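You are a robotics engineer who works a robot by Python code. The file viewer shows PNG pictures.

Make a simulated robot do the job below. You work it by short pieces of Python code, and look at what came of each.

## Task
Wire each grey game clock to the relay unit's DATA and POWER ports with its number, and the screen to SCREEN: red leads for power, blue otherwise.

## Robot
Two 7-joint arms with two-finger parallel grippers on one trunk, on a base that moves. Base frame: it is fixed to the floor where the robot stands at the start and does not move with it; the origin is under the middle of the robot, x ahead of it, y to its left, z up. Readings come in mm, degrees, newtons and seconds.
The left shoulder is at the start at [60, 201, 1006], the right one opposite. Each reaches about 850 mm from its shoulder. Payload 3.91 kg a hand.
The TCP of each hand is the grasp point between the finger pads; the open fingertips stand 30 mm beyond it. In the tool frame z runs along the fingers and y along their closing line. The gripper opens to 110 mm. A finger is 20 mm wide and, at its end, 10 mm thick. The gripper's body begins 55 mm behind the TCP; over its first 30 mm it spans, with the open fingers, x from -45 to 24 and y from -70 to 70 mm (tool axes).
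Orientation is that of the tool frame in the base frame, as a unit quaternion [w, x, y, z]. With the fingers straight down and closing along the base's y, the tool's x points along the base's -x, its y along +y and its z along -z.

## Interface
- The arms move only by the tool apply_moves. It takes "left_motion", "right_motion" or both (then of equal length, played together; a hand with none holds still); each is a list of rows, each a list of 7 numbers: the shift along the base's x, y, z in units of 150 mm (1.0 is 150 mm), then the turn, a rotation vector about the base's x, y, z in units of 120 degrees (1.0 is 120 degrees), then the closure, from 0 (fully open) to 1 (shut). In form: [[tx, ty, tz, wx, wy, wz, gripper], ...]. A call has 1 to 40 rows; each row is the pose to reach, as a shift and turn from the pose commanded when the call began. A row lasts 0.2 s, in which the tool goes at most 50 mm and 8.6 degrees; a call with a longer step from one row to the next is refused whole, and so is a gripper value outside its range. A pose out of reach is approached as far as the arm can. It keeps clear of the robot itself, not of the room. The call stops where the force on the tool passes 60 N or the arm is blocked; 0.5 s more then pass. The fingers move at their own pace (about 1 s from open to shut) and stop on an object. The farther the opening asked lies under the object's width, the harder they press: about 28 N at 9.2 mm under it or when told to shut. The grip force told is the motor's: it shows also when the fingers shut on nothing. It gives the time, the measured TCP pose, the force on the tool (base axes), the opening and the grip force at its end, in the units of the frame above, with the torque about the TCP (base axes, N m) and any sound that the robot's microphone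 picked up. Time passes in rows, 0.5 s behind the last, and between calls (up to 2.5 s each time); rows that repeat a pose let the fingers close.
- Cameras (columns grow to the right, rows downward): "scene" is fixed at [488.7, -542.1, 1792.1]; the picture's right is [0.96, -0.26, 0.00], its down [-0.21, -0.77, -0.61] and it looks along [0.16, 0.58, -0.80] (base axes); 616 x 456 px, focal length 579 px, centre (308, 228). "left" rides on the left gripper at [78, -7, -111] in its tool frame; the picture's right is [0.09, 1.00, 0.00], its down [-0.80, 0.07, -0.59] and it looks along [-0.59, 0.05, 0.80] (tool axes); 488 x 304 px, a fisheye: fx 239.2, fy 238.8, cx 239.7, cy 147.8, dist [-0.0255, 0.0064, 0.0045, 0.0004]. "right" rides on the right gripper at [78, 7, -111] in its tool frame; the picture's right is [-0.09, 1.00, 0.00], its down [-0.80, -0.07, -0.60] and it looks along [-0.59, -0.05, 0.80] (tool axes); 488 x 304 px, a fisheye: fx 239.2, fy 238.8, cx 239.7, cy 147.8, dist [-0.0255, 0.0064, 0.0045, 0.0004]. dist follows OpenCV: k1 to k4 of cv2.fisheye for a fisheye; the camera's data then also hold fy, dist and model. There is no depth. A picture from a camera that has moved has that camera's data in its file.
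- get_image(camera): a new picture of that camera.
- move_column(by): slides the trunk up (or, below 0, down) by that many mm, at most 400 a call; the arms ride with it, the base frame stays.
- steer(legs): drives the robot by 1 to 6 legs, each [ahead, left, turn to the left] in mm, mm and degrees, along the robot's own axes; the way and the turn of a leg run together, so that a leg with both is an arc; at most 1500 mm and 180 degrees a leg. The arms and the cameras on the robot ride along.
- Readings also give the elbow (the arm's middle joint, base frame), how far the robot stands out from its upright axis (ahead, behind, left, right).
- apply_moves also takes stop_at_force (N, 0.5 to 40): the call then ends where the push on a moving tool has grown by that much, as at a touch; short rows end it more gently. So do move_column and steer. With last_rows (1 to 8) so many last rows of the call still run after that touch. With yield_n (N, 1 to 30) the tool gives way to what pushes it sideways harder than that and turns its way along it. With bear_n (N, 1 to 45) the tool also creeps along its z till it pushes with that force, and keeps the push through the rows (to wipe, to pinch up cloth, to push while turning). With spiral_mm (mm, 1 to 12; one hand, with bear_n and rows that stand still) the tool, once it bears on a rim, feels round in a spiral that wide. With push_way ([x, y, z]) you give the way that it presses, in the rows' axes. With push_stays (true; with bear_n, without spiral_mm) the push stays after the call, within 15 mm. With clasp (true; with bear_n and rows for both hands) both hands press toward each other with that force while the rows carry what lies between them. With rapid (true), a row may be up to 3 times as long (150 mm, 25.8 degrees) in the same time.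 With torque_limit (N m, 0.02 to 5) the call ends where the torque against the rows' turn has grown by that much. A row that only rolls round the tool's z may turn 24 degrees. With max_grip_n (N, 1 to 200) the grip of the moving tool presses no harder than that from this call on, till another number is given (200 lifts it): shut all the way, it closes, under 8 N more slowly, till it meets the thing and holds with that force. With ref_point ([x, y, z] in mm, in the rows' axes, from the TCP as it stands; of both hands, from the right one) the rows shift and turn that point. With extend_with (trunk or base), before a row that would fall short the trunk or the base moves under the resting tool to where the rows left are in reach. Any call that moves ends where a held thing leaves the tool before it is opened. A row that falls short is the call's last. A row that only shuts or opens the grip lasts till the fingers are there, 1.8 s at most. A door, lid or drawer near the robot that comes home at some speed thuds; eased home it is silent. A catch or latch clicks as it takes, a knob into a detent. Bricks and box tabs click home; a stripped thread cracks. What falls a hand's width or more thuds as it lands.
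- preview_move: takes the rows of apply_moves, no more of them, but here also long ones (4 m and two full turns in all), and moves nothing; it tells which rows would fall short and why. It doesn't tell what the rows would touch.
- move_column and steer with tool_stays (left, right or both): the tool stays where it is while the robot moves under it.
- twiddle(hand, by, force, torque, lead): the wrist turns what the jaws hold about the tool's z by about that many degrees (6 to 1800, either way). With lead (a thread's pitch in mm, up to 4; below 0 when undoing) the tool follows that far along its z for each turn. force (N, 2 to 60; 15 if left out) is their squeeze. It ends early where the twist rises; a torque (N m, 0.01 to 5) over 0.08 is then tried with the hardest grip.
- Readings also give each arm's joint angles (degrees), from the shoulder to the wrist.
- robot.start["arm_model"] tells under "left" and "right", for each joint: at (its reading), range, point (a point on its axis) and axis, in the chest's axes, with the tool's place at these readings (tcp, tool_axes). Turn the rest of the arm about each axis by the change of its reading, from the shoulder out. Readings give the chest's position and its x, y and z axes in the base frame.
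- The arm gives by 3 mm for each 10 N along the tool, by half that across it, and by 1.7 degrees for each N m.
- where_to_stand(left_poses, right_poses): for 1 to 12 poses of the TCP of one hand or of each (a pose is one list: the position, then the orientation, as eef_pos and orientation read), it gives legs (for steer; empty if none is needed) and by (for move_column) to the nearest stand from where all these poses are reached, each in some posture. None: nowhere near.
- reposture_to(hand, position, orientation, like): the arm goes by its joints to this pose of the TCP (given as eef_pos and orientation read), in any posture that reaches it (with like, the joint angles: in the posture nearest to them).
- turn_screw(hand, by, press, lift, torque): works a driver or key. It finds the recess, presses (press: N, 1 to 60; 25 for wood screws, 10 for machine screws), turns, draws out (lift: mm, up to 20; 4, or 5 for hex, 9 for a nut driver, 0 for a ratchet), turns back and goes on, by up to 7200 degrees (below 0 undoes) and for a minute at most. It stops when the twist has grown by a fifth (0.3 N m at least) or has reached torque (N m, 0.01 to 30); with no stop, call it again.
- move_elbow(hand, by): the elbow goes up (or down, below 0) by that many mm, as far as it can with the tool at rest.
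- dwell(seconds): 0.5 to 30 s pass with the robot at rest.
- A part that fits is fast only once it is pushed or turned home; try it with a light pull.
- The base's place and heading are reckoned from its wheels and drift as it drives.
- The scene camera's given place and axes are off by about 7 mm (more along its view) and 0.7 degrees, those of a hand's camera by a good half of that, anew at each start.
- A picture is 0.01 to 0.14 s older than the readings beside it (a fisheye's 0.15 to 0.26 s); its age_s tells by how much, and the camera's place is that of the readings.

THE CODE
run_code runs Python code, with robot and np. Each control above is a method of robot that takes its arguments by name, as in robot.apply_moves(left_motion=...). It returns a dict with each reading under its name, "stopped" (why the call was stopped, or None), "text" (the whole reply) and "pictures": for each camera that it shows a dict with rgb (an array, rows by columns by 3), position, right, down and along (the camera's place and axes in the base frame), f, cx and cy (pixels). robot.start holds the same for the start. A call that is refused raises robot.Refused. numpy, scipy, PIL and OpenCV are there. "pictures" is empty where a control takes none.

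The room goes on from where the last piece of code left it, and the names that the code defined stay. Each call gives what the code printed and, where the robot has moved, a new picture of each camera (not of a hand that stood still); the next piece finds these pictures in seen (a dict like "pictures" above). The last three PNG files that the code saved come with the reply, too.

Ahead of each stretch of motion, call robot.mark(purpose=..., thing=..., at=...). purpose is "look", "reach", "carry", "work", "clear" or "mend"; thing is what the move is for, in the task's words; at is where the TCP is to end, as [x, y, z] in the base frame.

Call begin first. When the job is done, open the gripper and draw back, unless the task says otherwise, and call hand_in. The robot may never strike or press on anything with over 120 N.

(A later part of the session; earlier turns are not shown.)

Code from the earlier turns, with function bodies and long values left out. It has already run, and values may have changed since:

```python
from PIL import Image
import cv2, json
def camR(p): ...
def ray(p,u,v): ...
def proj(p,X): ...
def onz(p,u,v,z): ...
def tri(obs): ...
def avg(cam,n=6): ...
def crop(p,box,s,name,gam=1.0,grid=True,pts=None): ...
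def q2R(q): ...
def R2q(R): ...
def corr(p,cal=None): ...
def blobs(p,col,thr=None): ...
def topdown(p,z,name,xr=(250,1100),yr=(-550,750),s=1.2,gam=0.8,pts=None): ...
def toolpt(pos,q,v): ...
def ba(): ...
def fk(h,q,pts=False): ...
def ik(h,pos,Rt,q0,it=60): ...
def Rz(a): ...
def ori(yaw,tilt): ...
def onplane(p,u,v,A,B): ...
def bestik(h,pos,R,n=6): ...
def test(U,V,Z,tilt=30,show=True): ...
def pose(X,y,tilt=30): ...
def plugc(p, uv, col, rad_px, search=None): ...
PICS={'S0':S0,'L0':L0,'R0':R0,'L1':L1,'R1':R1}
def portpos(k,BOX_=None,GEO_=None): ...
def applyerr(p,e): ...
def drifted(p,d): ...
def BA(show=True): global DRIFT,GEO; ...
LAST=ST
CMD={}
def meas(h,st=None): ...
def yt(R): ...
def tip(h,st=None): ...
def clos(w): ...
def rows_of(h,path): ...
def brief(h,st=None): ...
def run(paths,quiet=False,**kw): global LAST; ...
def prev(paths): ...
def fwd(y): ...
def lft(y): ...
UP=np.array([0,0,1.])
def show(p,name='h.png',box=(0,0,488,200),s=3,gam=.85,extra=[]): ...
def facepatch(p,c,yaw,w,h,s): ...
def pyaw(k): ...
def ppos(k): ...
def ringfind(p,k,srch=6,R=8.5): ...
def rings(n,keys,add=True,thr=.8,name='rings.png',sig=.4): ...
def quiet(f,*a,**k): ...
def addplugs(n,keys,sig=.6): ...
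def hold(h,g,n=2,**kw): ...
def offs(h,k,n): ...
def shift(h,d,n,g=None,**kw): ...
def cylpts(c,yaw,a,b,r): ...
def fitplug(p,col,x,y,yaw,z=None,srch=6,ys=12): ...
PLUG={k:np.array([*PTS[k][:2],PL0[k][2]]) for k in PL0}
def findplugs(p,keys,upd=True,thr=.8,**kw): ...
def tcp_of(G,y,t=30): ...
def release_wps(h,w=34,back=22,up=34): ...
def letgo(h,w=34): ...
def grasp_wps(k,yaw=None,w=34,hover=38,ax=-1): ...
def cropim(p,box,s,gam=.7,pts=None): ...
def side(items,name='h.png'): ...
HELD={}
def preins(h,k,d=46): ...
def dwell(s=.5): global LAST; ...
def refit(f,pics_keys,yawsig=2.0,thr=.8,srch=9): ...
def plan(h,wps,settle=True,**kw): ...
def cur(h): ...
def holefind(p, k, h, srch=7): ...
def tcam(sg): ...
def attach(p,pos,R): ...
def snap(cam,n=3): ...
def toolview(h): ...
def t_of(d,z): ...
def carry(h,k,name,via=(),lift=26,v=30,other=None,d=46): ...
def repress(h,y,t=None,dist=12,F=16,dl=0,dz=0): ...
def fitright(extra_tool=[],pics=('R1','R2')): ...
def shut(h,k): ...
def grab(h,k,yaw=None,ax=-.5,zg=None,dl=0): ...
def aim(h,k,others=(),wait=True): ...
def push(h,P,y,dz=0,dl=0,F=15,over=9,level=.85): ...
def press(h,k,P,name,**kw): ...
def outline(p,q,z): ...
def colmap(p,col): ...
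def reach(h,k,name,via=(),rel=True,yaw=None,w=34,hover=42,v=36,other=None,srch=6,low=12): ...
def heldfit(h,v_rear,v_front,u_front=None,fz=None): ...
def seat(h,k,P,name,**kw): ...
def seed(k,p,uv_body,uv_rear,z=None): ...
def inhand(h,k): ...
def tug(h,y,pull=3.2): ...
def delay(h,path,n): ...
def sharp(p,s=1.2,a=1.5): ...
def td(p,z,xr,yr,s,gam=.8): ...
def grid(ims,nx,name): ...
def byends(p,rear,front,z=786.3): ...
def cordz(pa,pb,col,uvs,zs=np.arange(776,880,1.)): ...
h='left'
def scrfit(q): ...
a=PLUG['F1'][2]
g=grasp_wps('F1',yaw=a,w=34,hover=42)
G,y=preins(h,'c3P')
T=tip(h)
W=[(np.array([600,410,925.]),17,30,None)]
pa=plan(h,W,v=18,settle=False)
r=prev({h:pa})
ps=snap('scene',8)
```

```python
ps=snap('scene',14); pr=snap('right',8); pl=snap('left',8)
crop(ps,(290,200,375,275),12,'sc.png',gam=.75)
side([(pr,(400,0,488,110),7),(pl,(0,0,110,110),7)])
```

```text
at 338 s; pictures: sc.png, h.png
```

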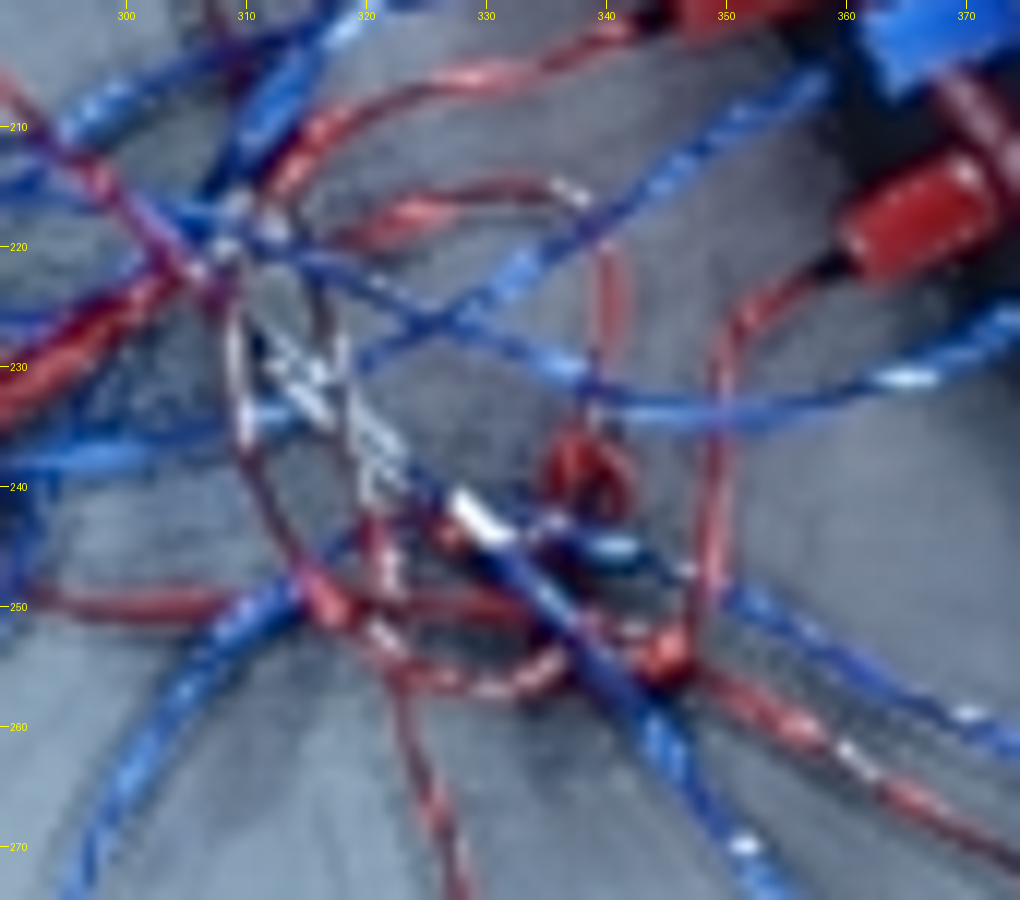

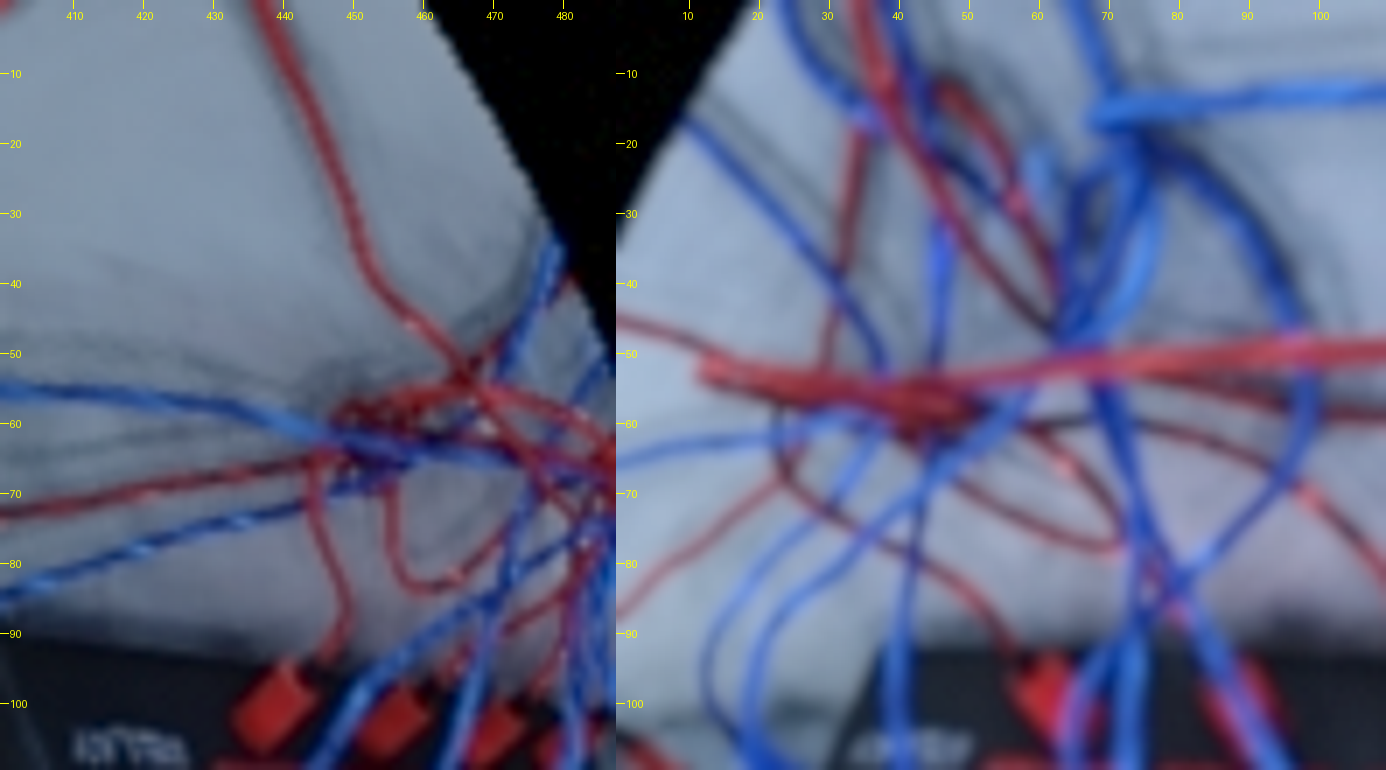

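```python
G,y=preins(h,'c3P')
W=[(np.array([625,520,885.]),18,30,None),(G-fwd(y)*22+UP*14-lft(y)*4,y,30,None),(G,y,30,None)]
pa=plan(h,W,v=14,settle=False); print(len(pa)); r=prev({h:pa})
run({h:pa},stop_at_force=3); dwell(); print(LAST['left_wrist_force'])
ps=snap('scene',8); crop(ps,(205,135,445,335),5,'sc.png',gam=.7)
```

```text
20
every row is in reach
left t 348.4 tip [704.1 595.2 807.9] yaw 18.4 tilt 29.7 roll -0.2 F [0.4, -2.6, -0.2] w 11.6 gf 28.1 q [18, 47, -2, 74, -15, 25, -11] chest z 1004.5 | stop: None
    ["left joints allow a turn about the tool's z of: [190.0, -230.0]"]
[0.4, -2.2, -0.4]
at 349 s; pictures: scene, left, sc.png
```

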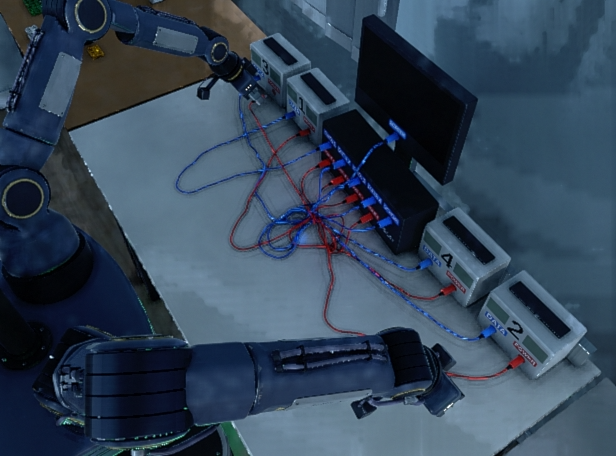

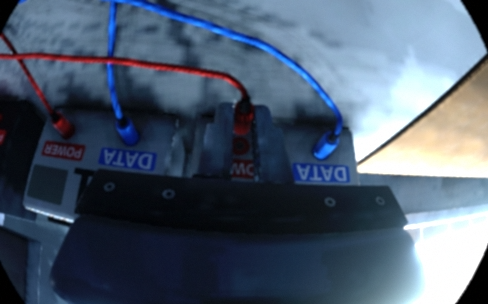

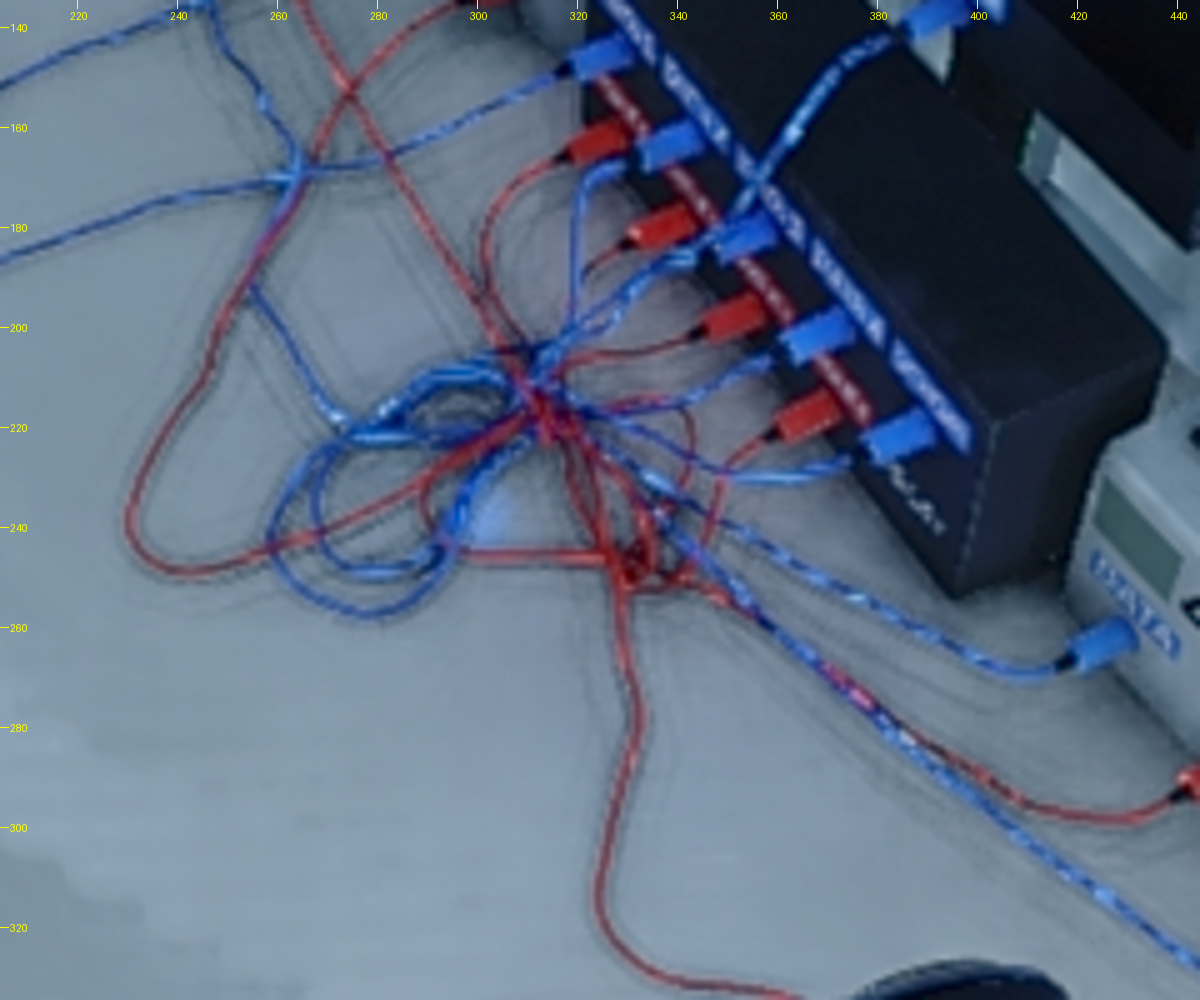

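```python
robot.mark(purpose='work',thing='red lead of clock 3: draw slack through the knot',at=tcp_of(G+lft(y)*42+UP*36,y))
W=[(G+lft(y)*12+UP*24-fwd(y)*3,y,30,None),(G+lft(y)*42+UP*36-fwd(y)*3,y,30,None)]
pa=plan(h,W,v=8,settle=False); print(len(pa))
run({h:pa},stop_at_force=3); dwell(); print(LAST['left_wrist_force'])
ps=snap('scene',8); crop(ps,(235,165,465,335),5,'sc.png',gam=.7)
```

```text
9
left t 352.2 tip [687.8 625.5 845.1] yaw 19.1 tilt 30.4 roll -0.4 F [0.8, -3.6, -0.9] w 11.6 gf 27.7 q [22, 43, 1, 72, -13, 30, -15] chest z 1004.5 | stop: stopped in row 9 (left hand): the force on the tool changed by as much as was asked; the commanded pose now lies on the row's line, as far along as the tool got
    ["left joints allow a turn about the tool's z of: [180.0, -230.0]", "stopped in row 9 (left hand): the force on the tool changed by as much as was asked; the commanded pose now lies on the row's line, as far along as the tool got"]
[0.0, -2.6, 0.3]
at 353 s; pictures: scene, left, sc.png
```

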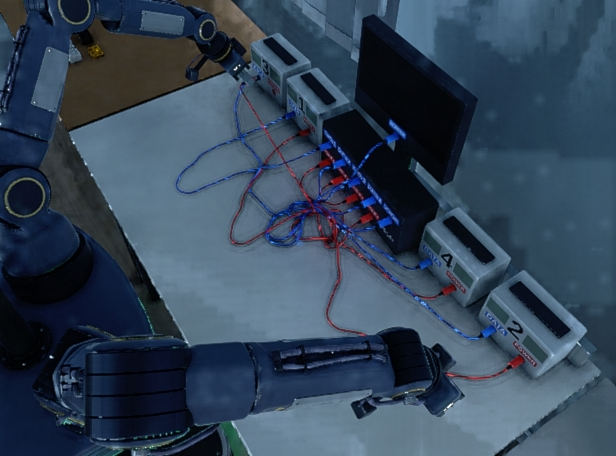

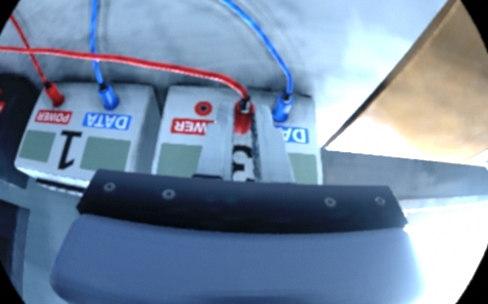

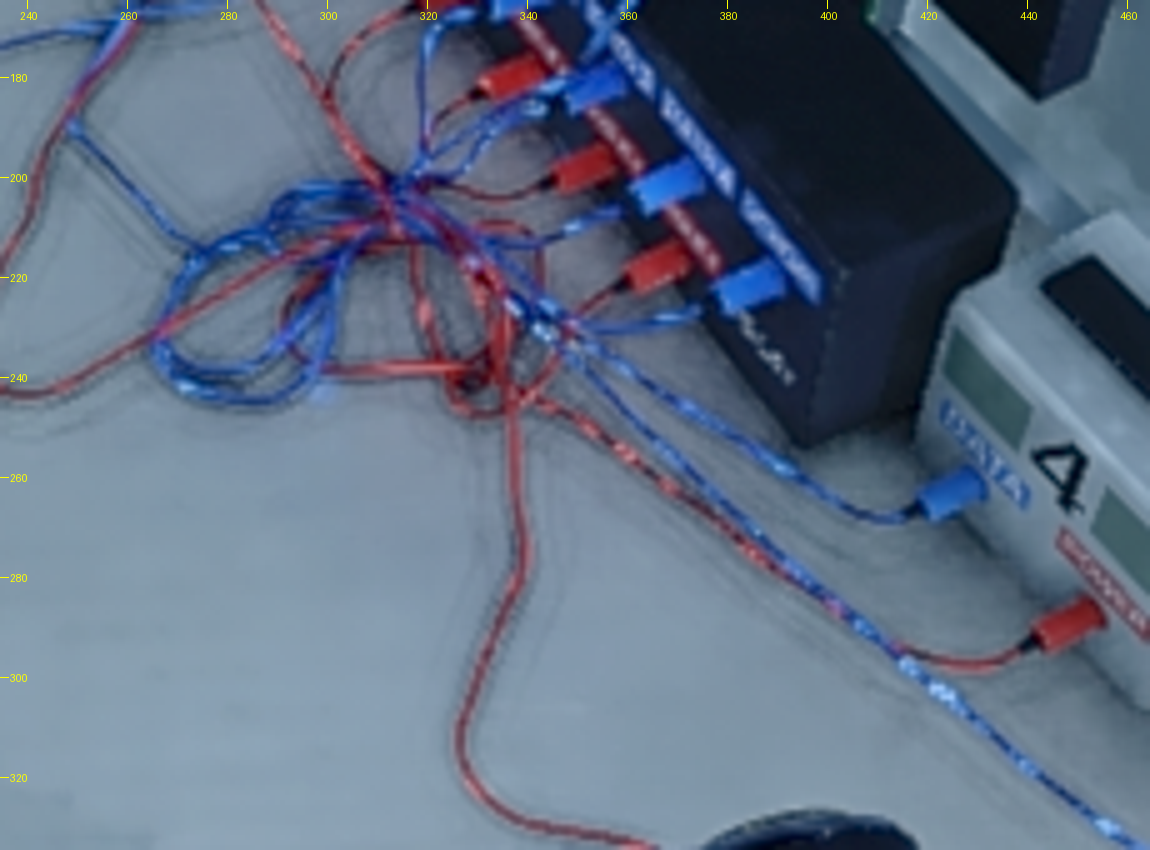

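```python
robot.mark(purpose='carry',thing="red lead of clock 3 to the clock's POWER port",at=tcp_of(G+fwd(y)*33,y))
CMD.pop(h,None)
W=[(G+lft(y)*8+UP*18-fwd(y)*2,y,30,None),(G,y,30,None)]
run({h:plan(h,W,v=16,settle=False)})
X,Xz,p=aim(h,'c3P',[])
```

```text
left t 354.1 tip [702.3 597.7 810.7] yaw 18.7 tilt 30.1 roll 0.3 F [-0.6, -0.8, -0.1] w 11.6 gf 28.5 q [18, 47, -3, 74, -15, 24, -11] chest z 1004.5 | stop: None
    ["left joints allow a turn about the tool's z of: [190.0, -230.0]"]
hole c3P [235.3 143.9] score 0.93 left 0.1 up 1.7 | at port height: fwd 3.8 left 0.3
plug line [[244.2, 97.3], [240.4, 134.2], [237.8, 144.5]] F [-0.1, 0.8, -0.4]
at 355 s; pictures: scene, left, h.png
```

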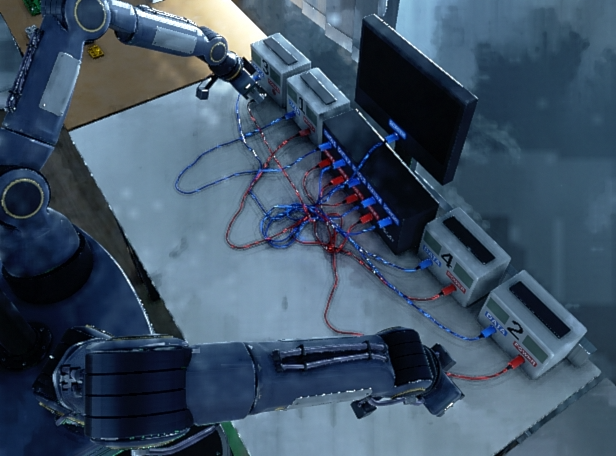

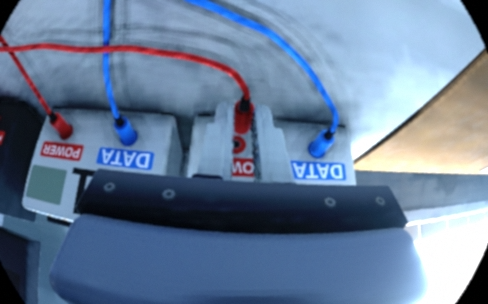

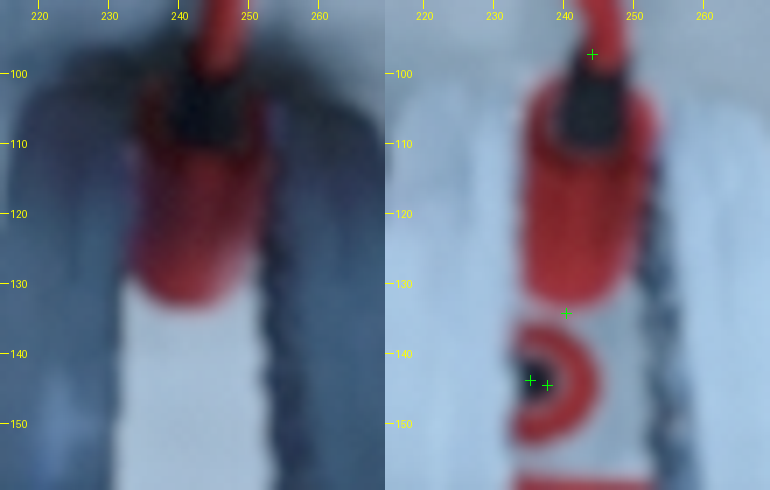

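```python
heldfit(h,98.8,133.6,240.8)
seat(h,'c3P',(X+Xz)/2,"red lead of clock 3 into the clock's POWER port",over=17,level=.6)
```

```text
front 11.5 ahead, -0.0 up, pitch -3.7, lat 0.2
to go 36.0, lat -2.3, up -1.3, tilt 32.2
left t 357.6 tip [736.  606.8 808.2] yaw 18.9 tilt 31.7 roll 0.4 F [-2.0, -0.7, 2.1] w 11.6 gf 27.9 q [17, 51, -2, 66, -15, 26, -10] chest z 1004.5 | stop: stopped in row 12 (left hand): the force on the tool changed by as much as was asked; the commanded pose now lies on the row's line, as far along as the tool got
    ["left joints allow a turn about the tool's z of: [190.0, -230.0]", 'heard: snap', "stopped in row 12 (left hand): the force on the tool changed by as much as was asked; the commanded pose now lies on the row's line, as far along as the tool got"]
barrel to face 0.8 lat -0.2 up 1.1 torque [-0.03, 0.1, 0.08]
tug: went 0.0, pull 4.5 N []
OK
at 358 s; pictures: scene, left, h.png
```

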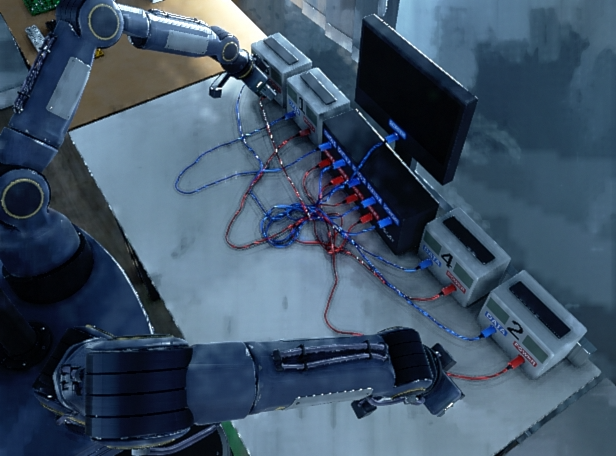

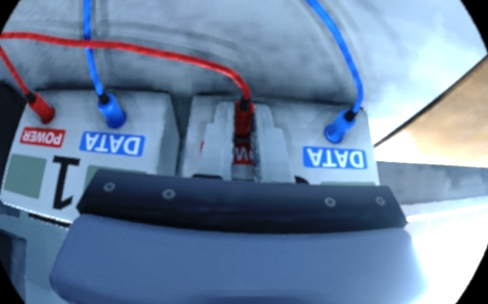

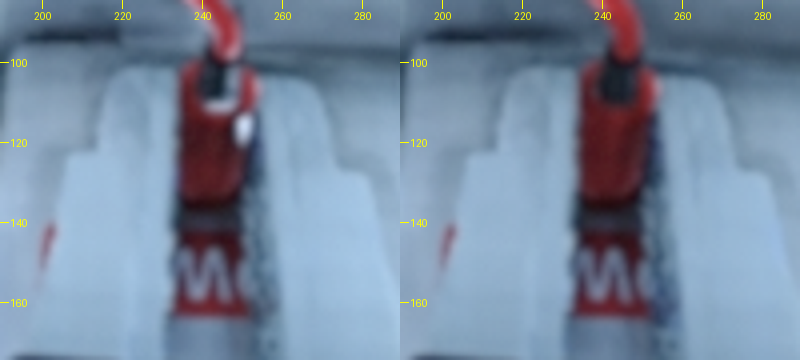

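```python
letgo(h)
EL=np.array([590,450,950.]); ER=np.array([690,-200,960.])
robot.mark(purpose='clear',thing='both hands, away from the wired clocks',at=tcp_of(EL,14,20))
CMD.pop('right',None)
pl_=plan('left',release_wps('left',back=26,up=42)+[(EL,14,20,0.)],v=32,settle=False)
pr_=plan('right',[(ER,24,22,0.)],n=len(pl_),settle=False)
r=prev({'left':pl_,'right':pr_})
if 'every row is in reach' in r['text']:
    run({'left':pl_,'right':pr_}); dwell()
    ps=snap('scene',10); pl=snap('left',8); pr=snap('right',8)
    crop(ps,(160,10,590,400),3,'sc.png',gam=.7,grid=False)
    for p_,n in ((pl,'l.png'),(pr,'r.png')):
        Image.fromarray(((p_['rgb'][:200][::-1,::-1]/255.)**.75*255).astype(np.uint8)).resize((1464,600),Image.LANCZOS).save(n)
```

```text
every row is in reach
left t 362.5 tip [587.8 447.1 949.8] yaw 14.1 tilt 20.0 roll -0.4 F [0.2, 0.1, -0.1] w 109.9 gf 0.0 q [-1, 16, -6, 101, -22, 43, 4] chest z 1004.8 | stop: None
    ["left joints allow a turn about the tool's z of: [190.0, -230.0]", "right joints allow a turn about the tool's z of: [190.0, -140.0]"]
right t 362.5 tip [ 689.7 -198.   959.7] yaw 23.8 tilt 22.2 roll -0.4 F [-0.6, 0.2, -0.1] w 109.1 gf 0.0 q [53, 2, 33, 110, -12, 42, -25] chest z 1004.8 | stop: None
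    ["left joints allow a turn about the tool's z of: [190.0, -230.0]", "right joints allow a turn about the tool's z of: [190.0, -140.0]"]
at 363 s; pictures: scene, right, left, sc.png, l.png, r.png
```

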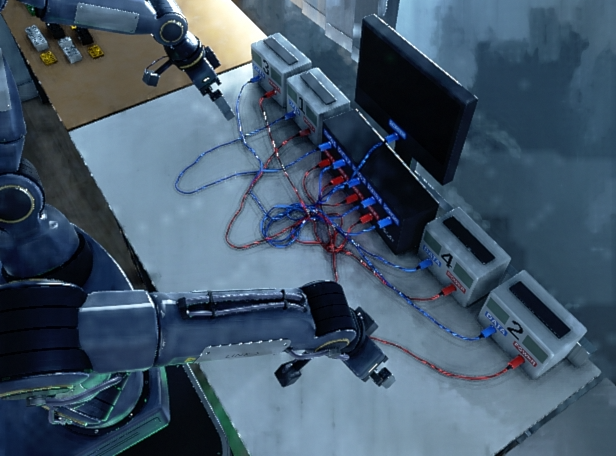

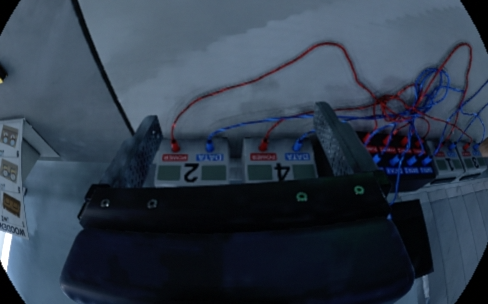

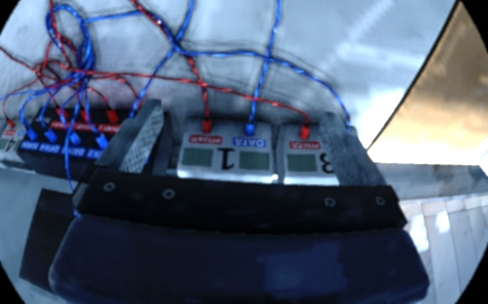

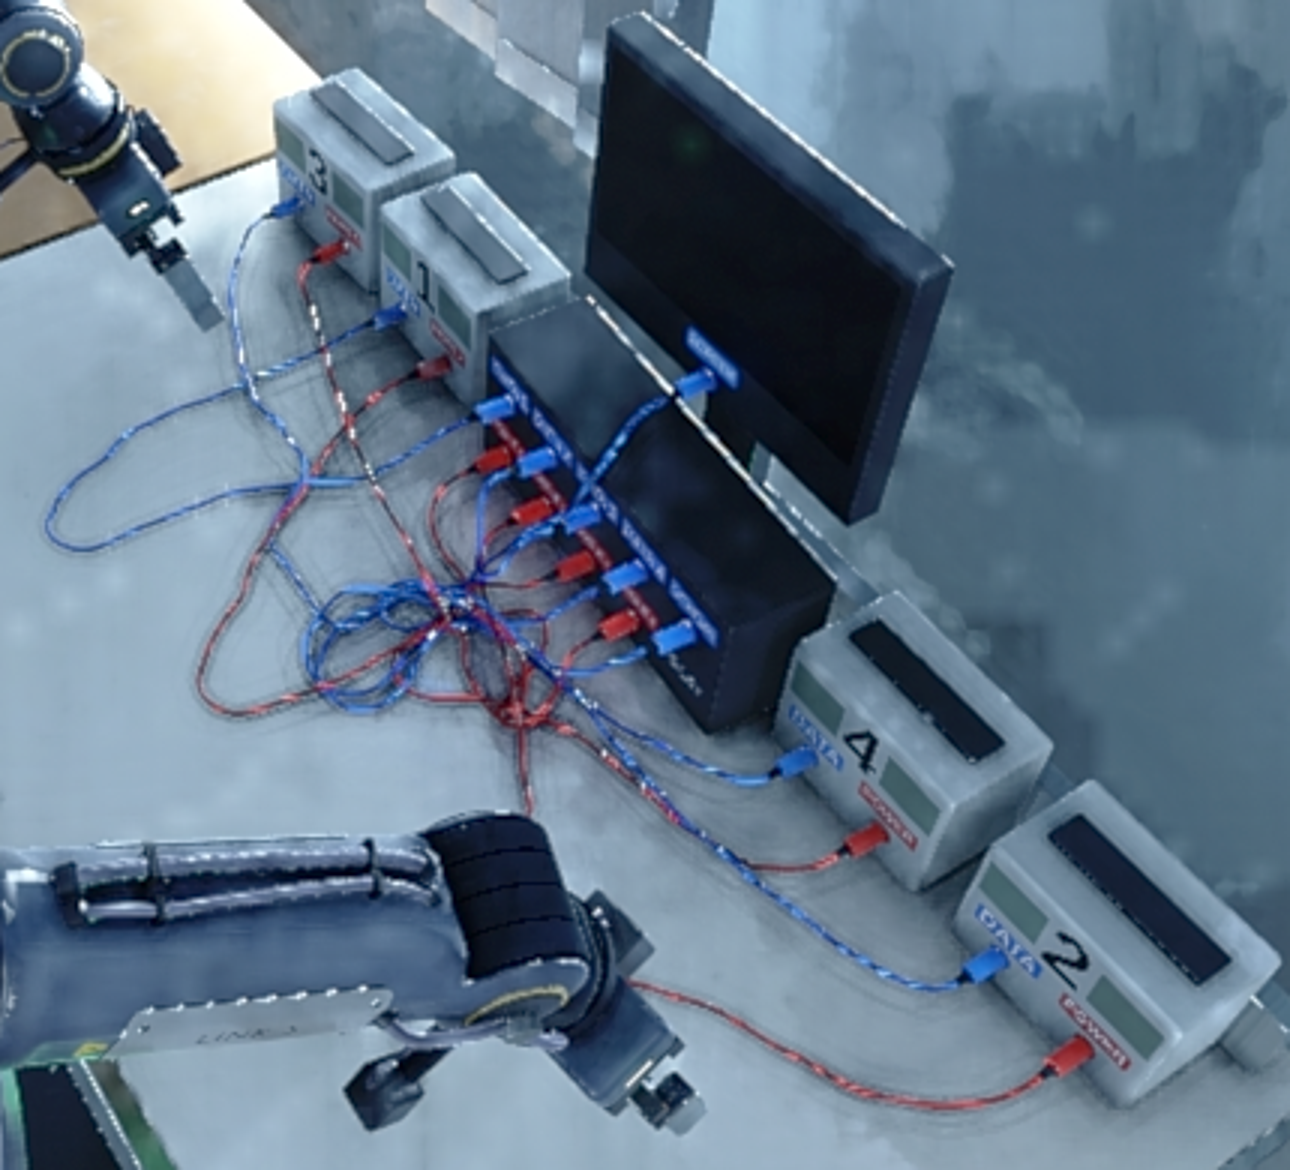

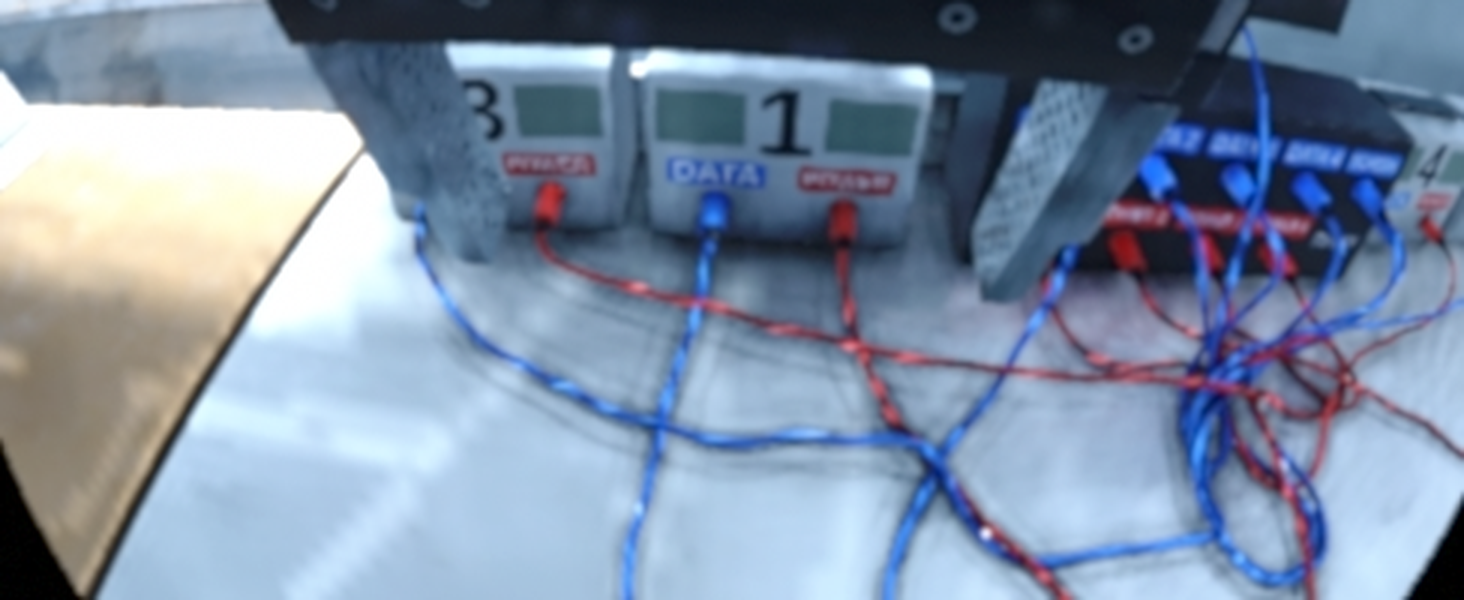

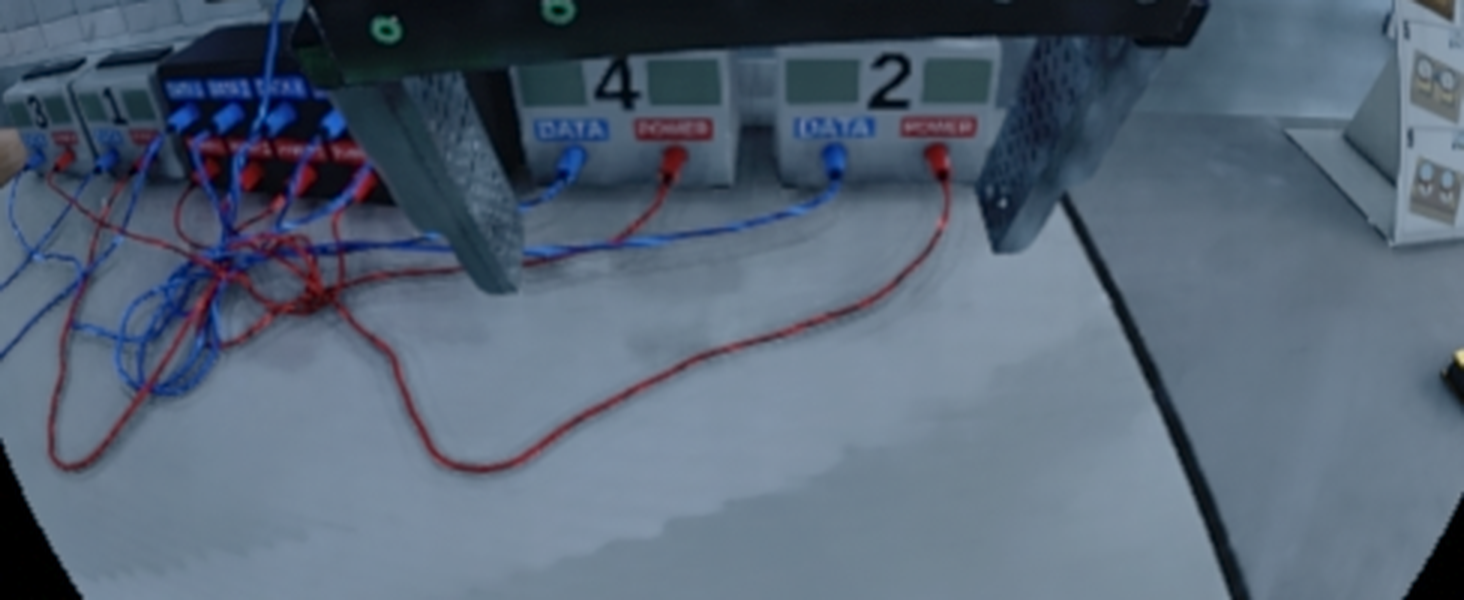

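```python
S=corr(ps); keys=['c3D','c3P','c1D','c1P','D1','D2','D3','D4','SC','P1','P2','P3','P4','c4D','c4P','c2D','c2P','SV']
tiles=[]
from PIL import ImageDraw
for k in keys:
    c=ppos(k); y=pyaw(k); uv=proj(S,[c,c-fwd(y)*25.5]); m=uv.mean(0).round().astype(int)
    box=(m[0]-15,m[1]-12,m[0]+15,m[1]+12); a=ps['rgb'][box[1]:box[3],box[0]:box[2]]
    im=Image.fromarray(((a/255.)**.7*255).astype(np.uint8)).resize((240,192),Image.BICUBIC); d=ImageDraw.Draw(im); d.text((3,3),k,fill=(255,255,0))
    for q in uv:
        X_,Y_=(q[0]-box[0]+.5)*8,(q[1]-box[1]+.5)*8; d.line([X_-4,Y_,X_+4,Y_],fill=(0,255,0)); d.line([X_,Y_-4,X_,Y_+4],fill=(0,255,0))
    tiles.append(np.array(im))
Image.fromarray(np.vstack([np.hstack(tiles[i*6:i*6+6]) for i in range(3)])).save('t.png')
g0=cv2.cvtColor(PICS['S0']['rgb'],cv2.COLOR_RGB2GRAY).astype(float); g1=cv2.cvtColor(ps['rgb'],cv2.COLOR_RGB2GRAY).astype(float)
g0=(g0/np.percentile(g0,95)).clip(0,1)**.8; g1=(g1/np.percentile(g1,95)).clip(0,1)**.8
Image.fromarray((np.dstack([g0,g1,g1])[0:400,0:616]*255).astype(np.uint8)).resize((1540,1000),Image.BICUBIC).save('d.png')
```

```text
at 363 s; pictures: t.png, d.png
```

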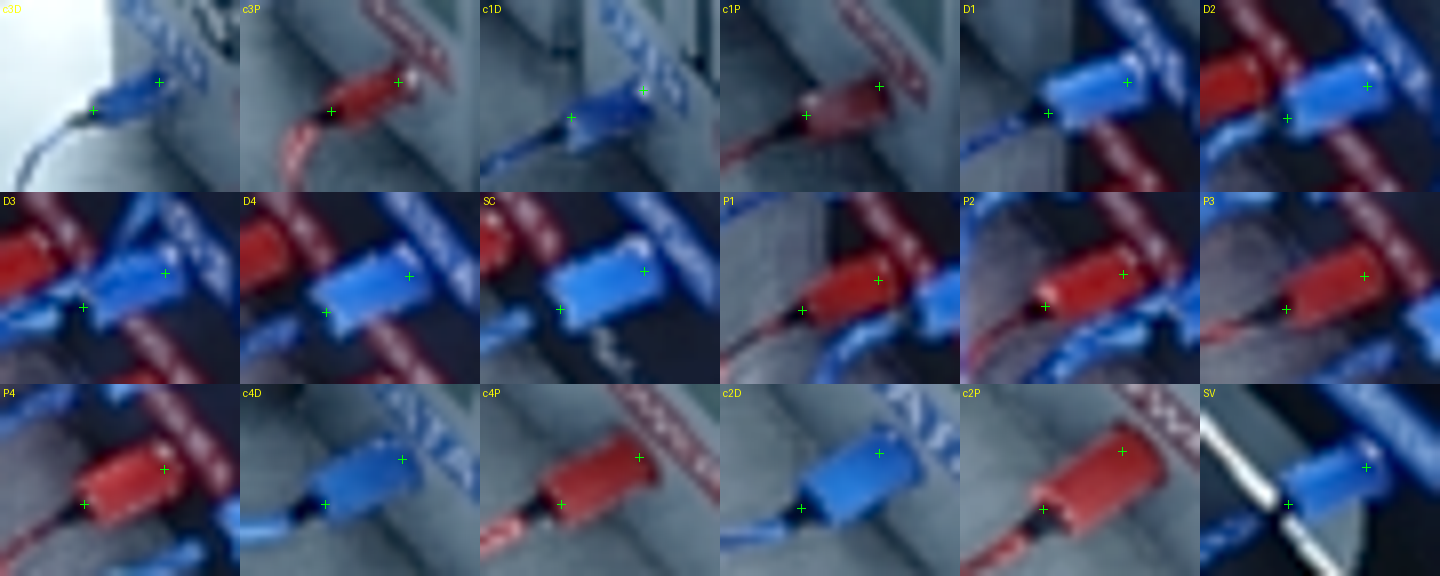

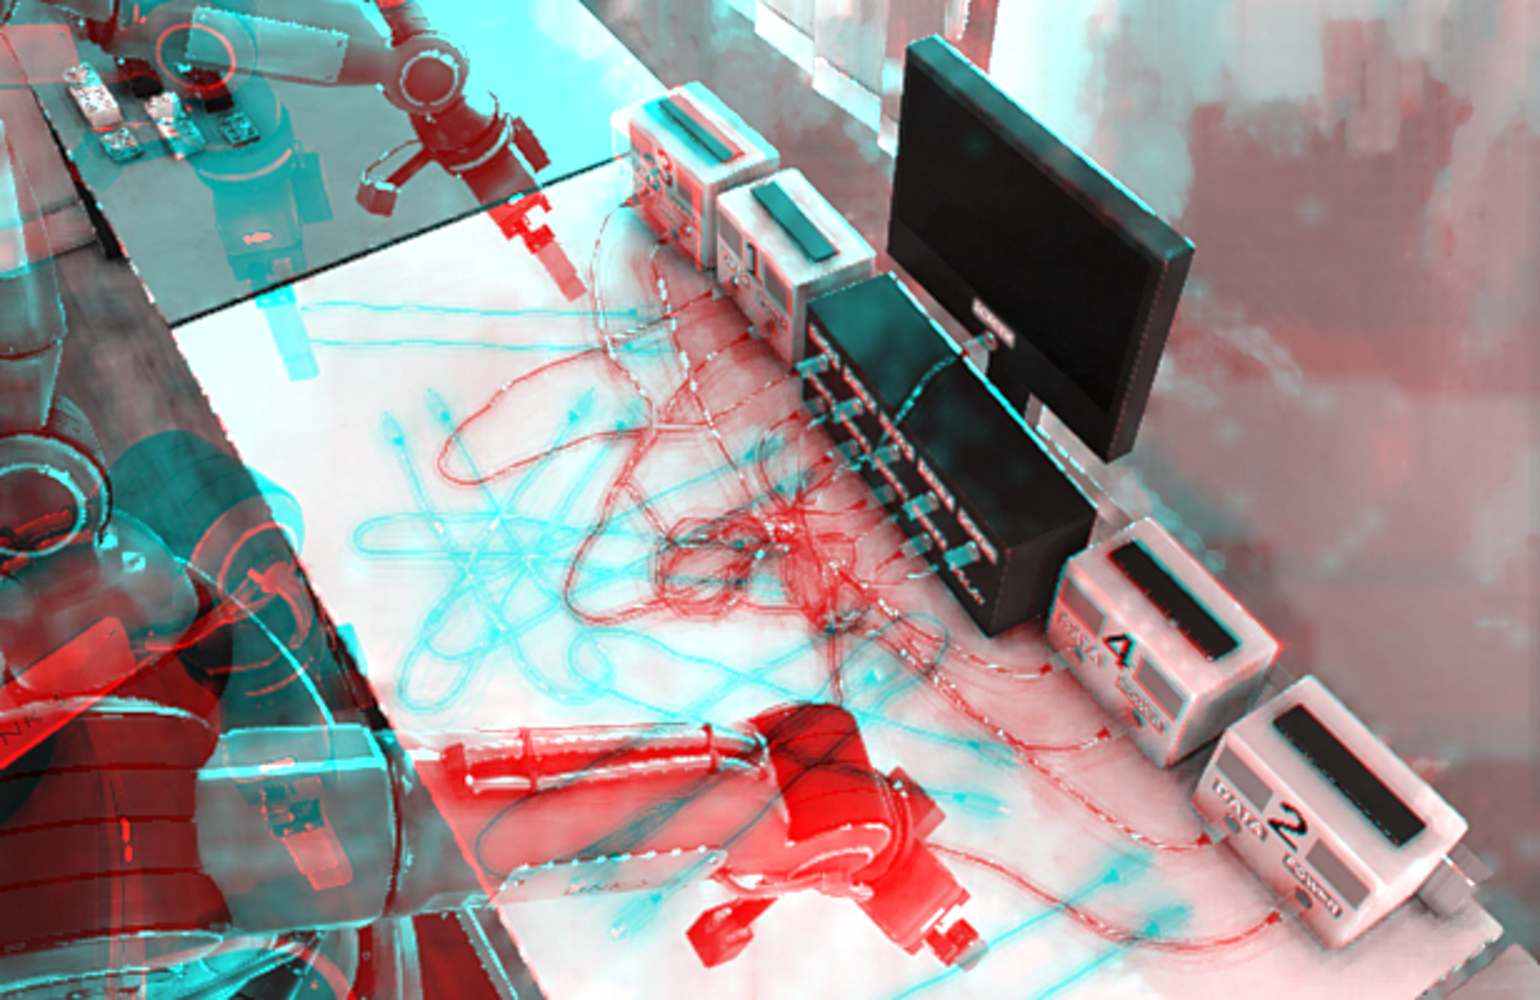

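Request:
hand_in()

```text
Handed in.
```

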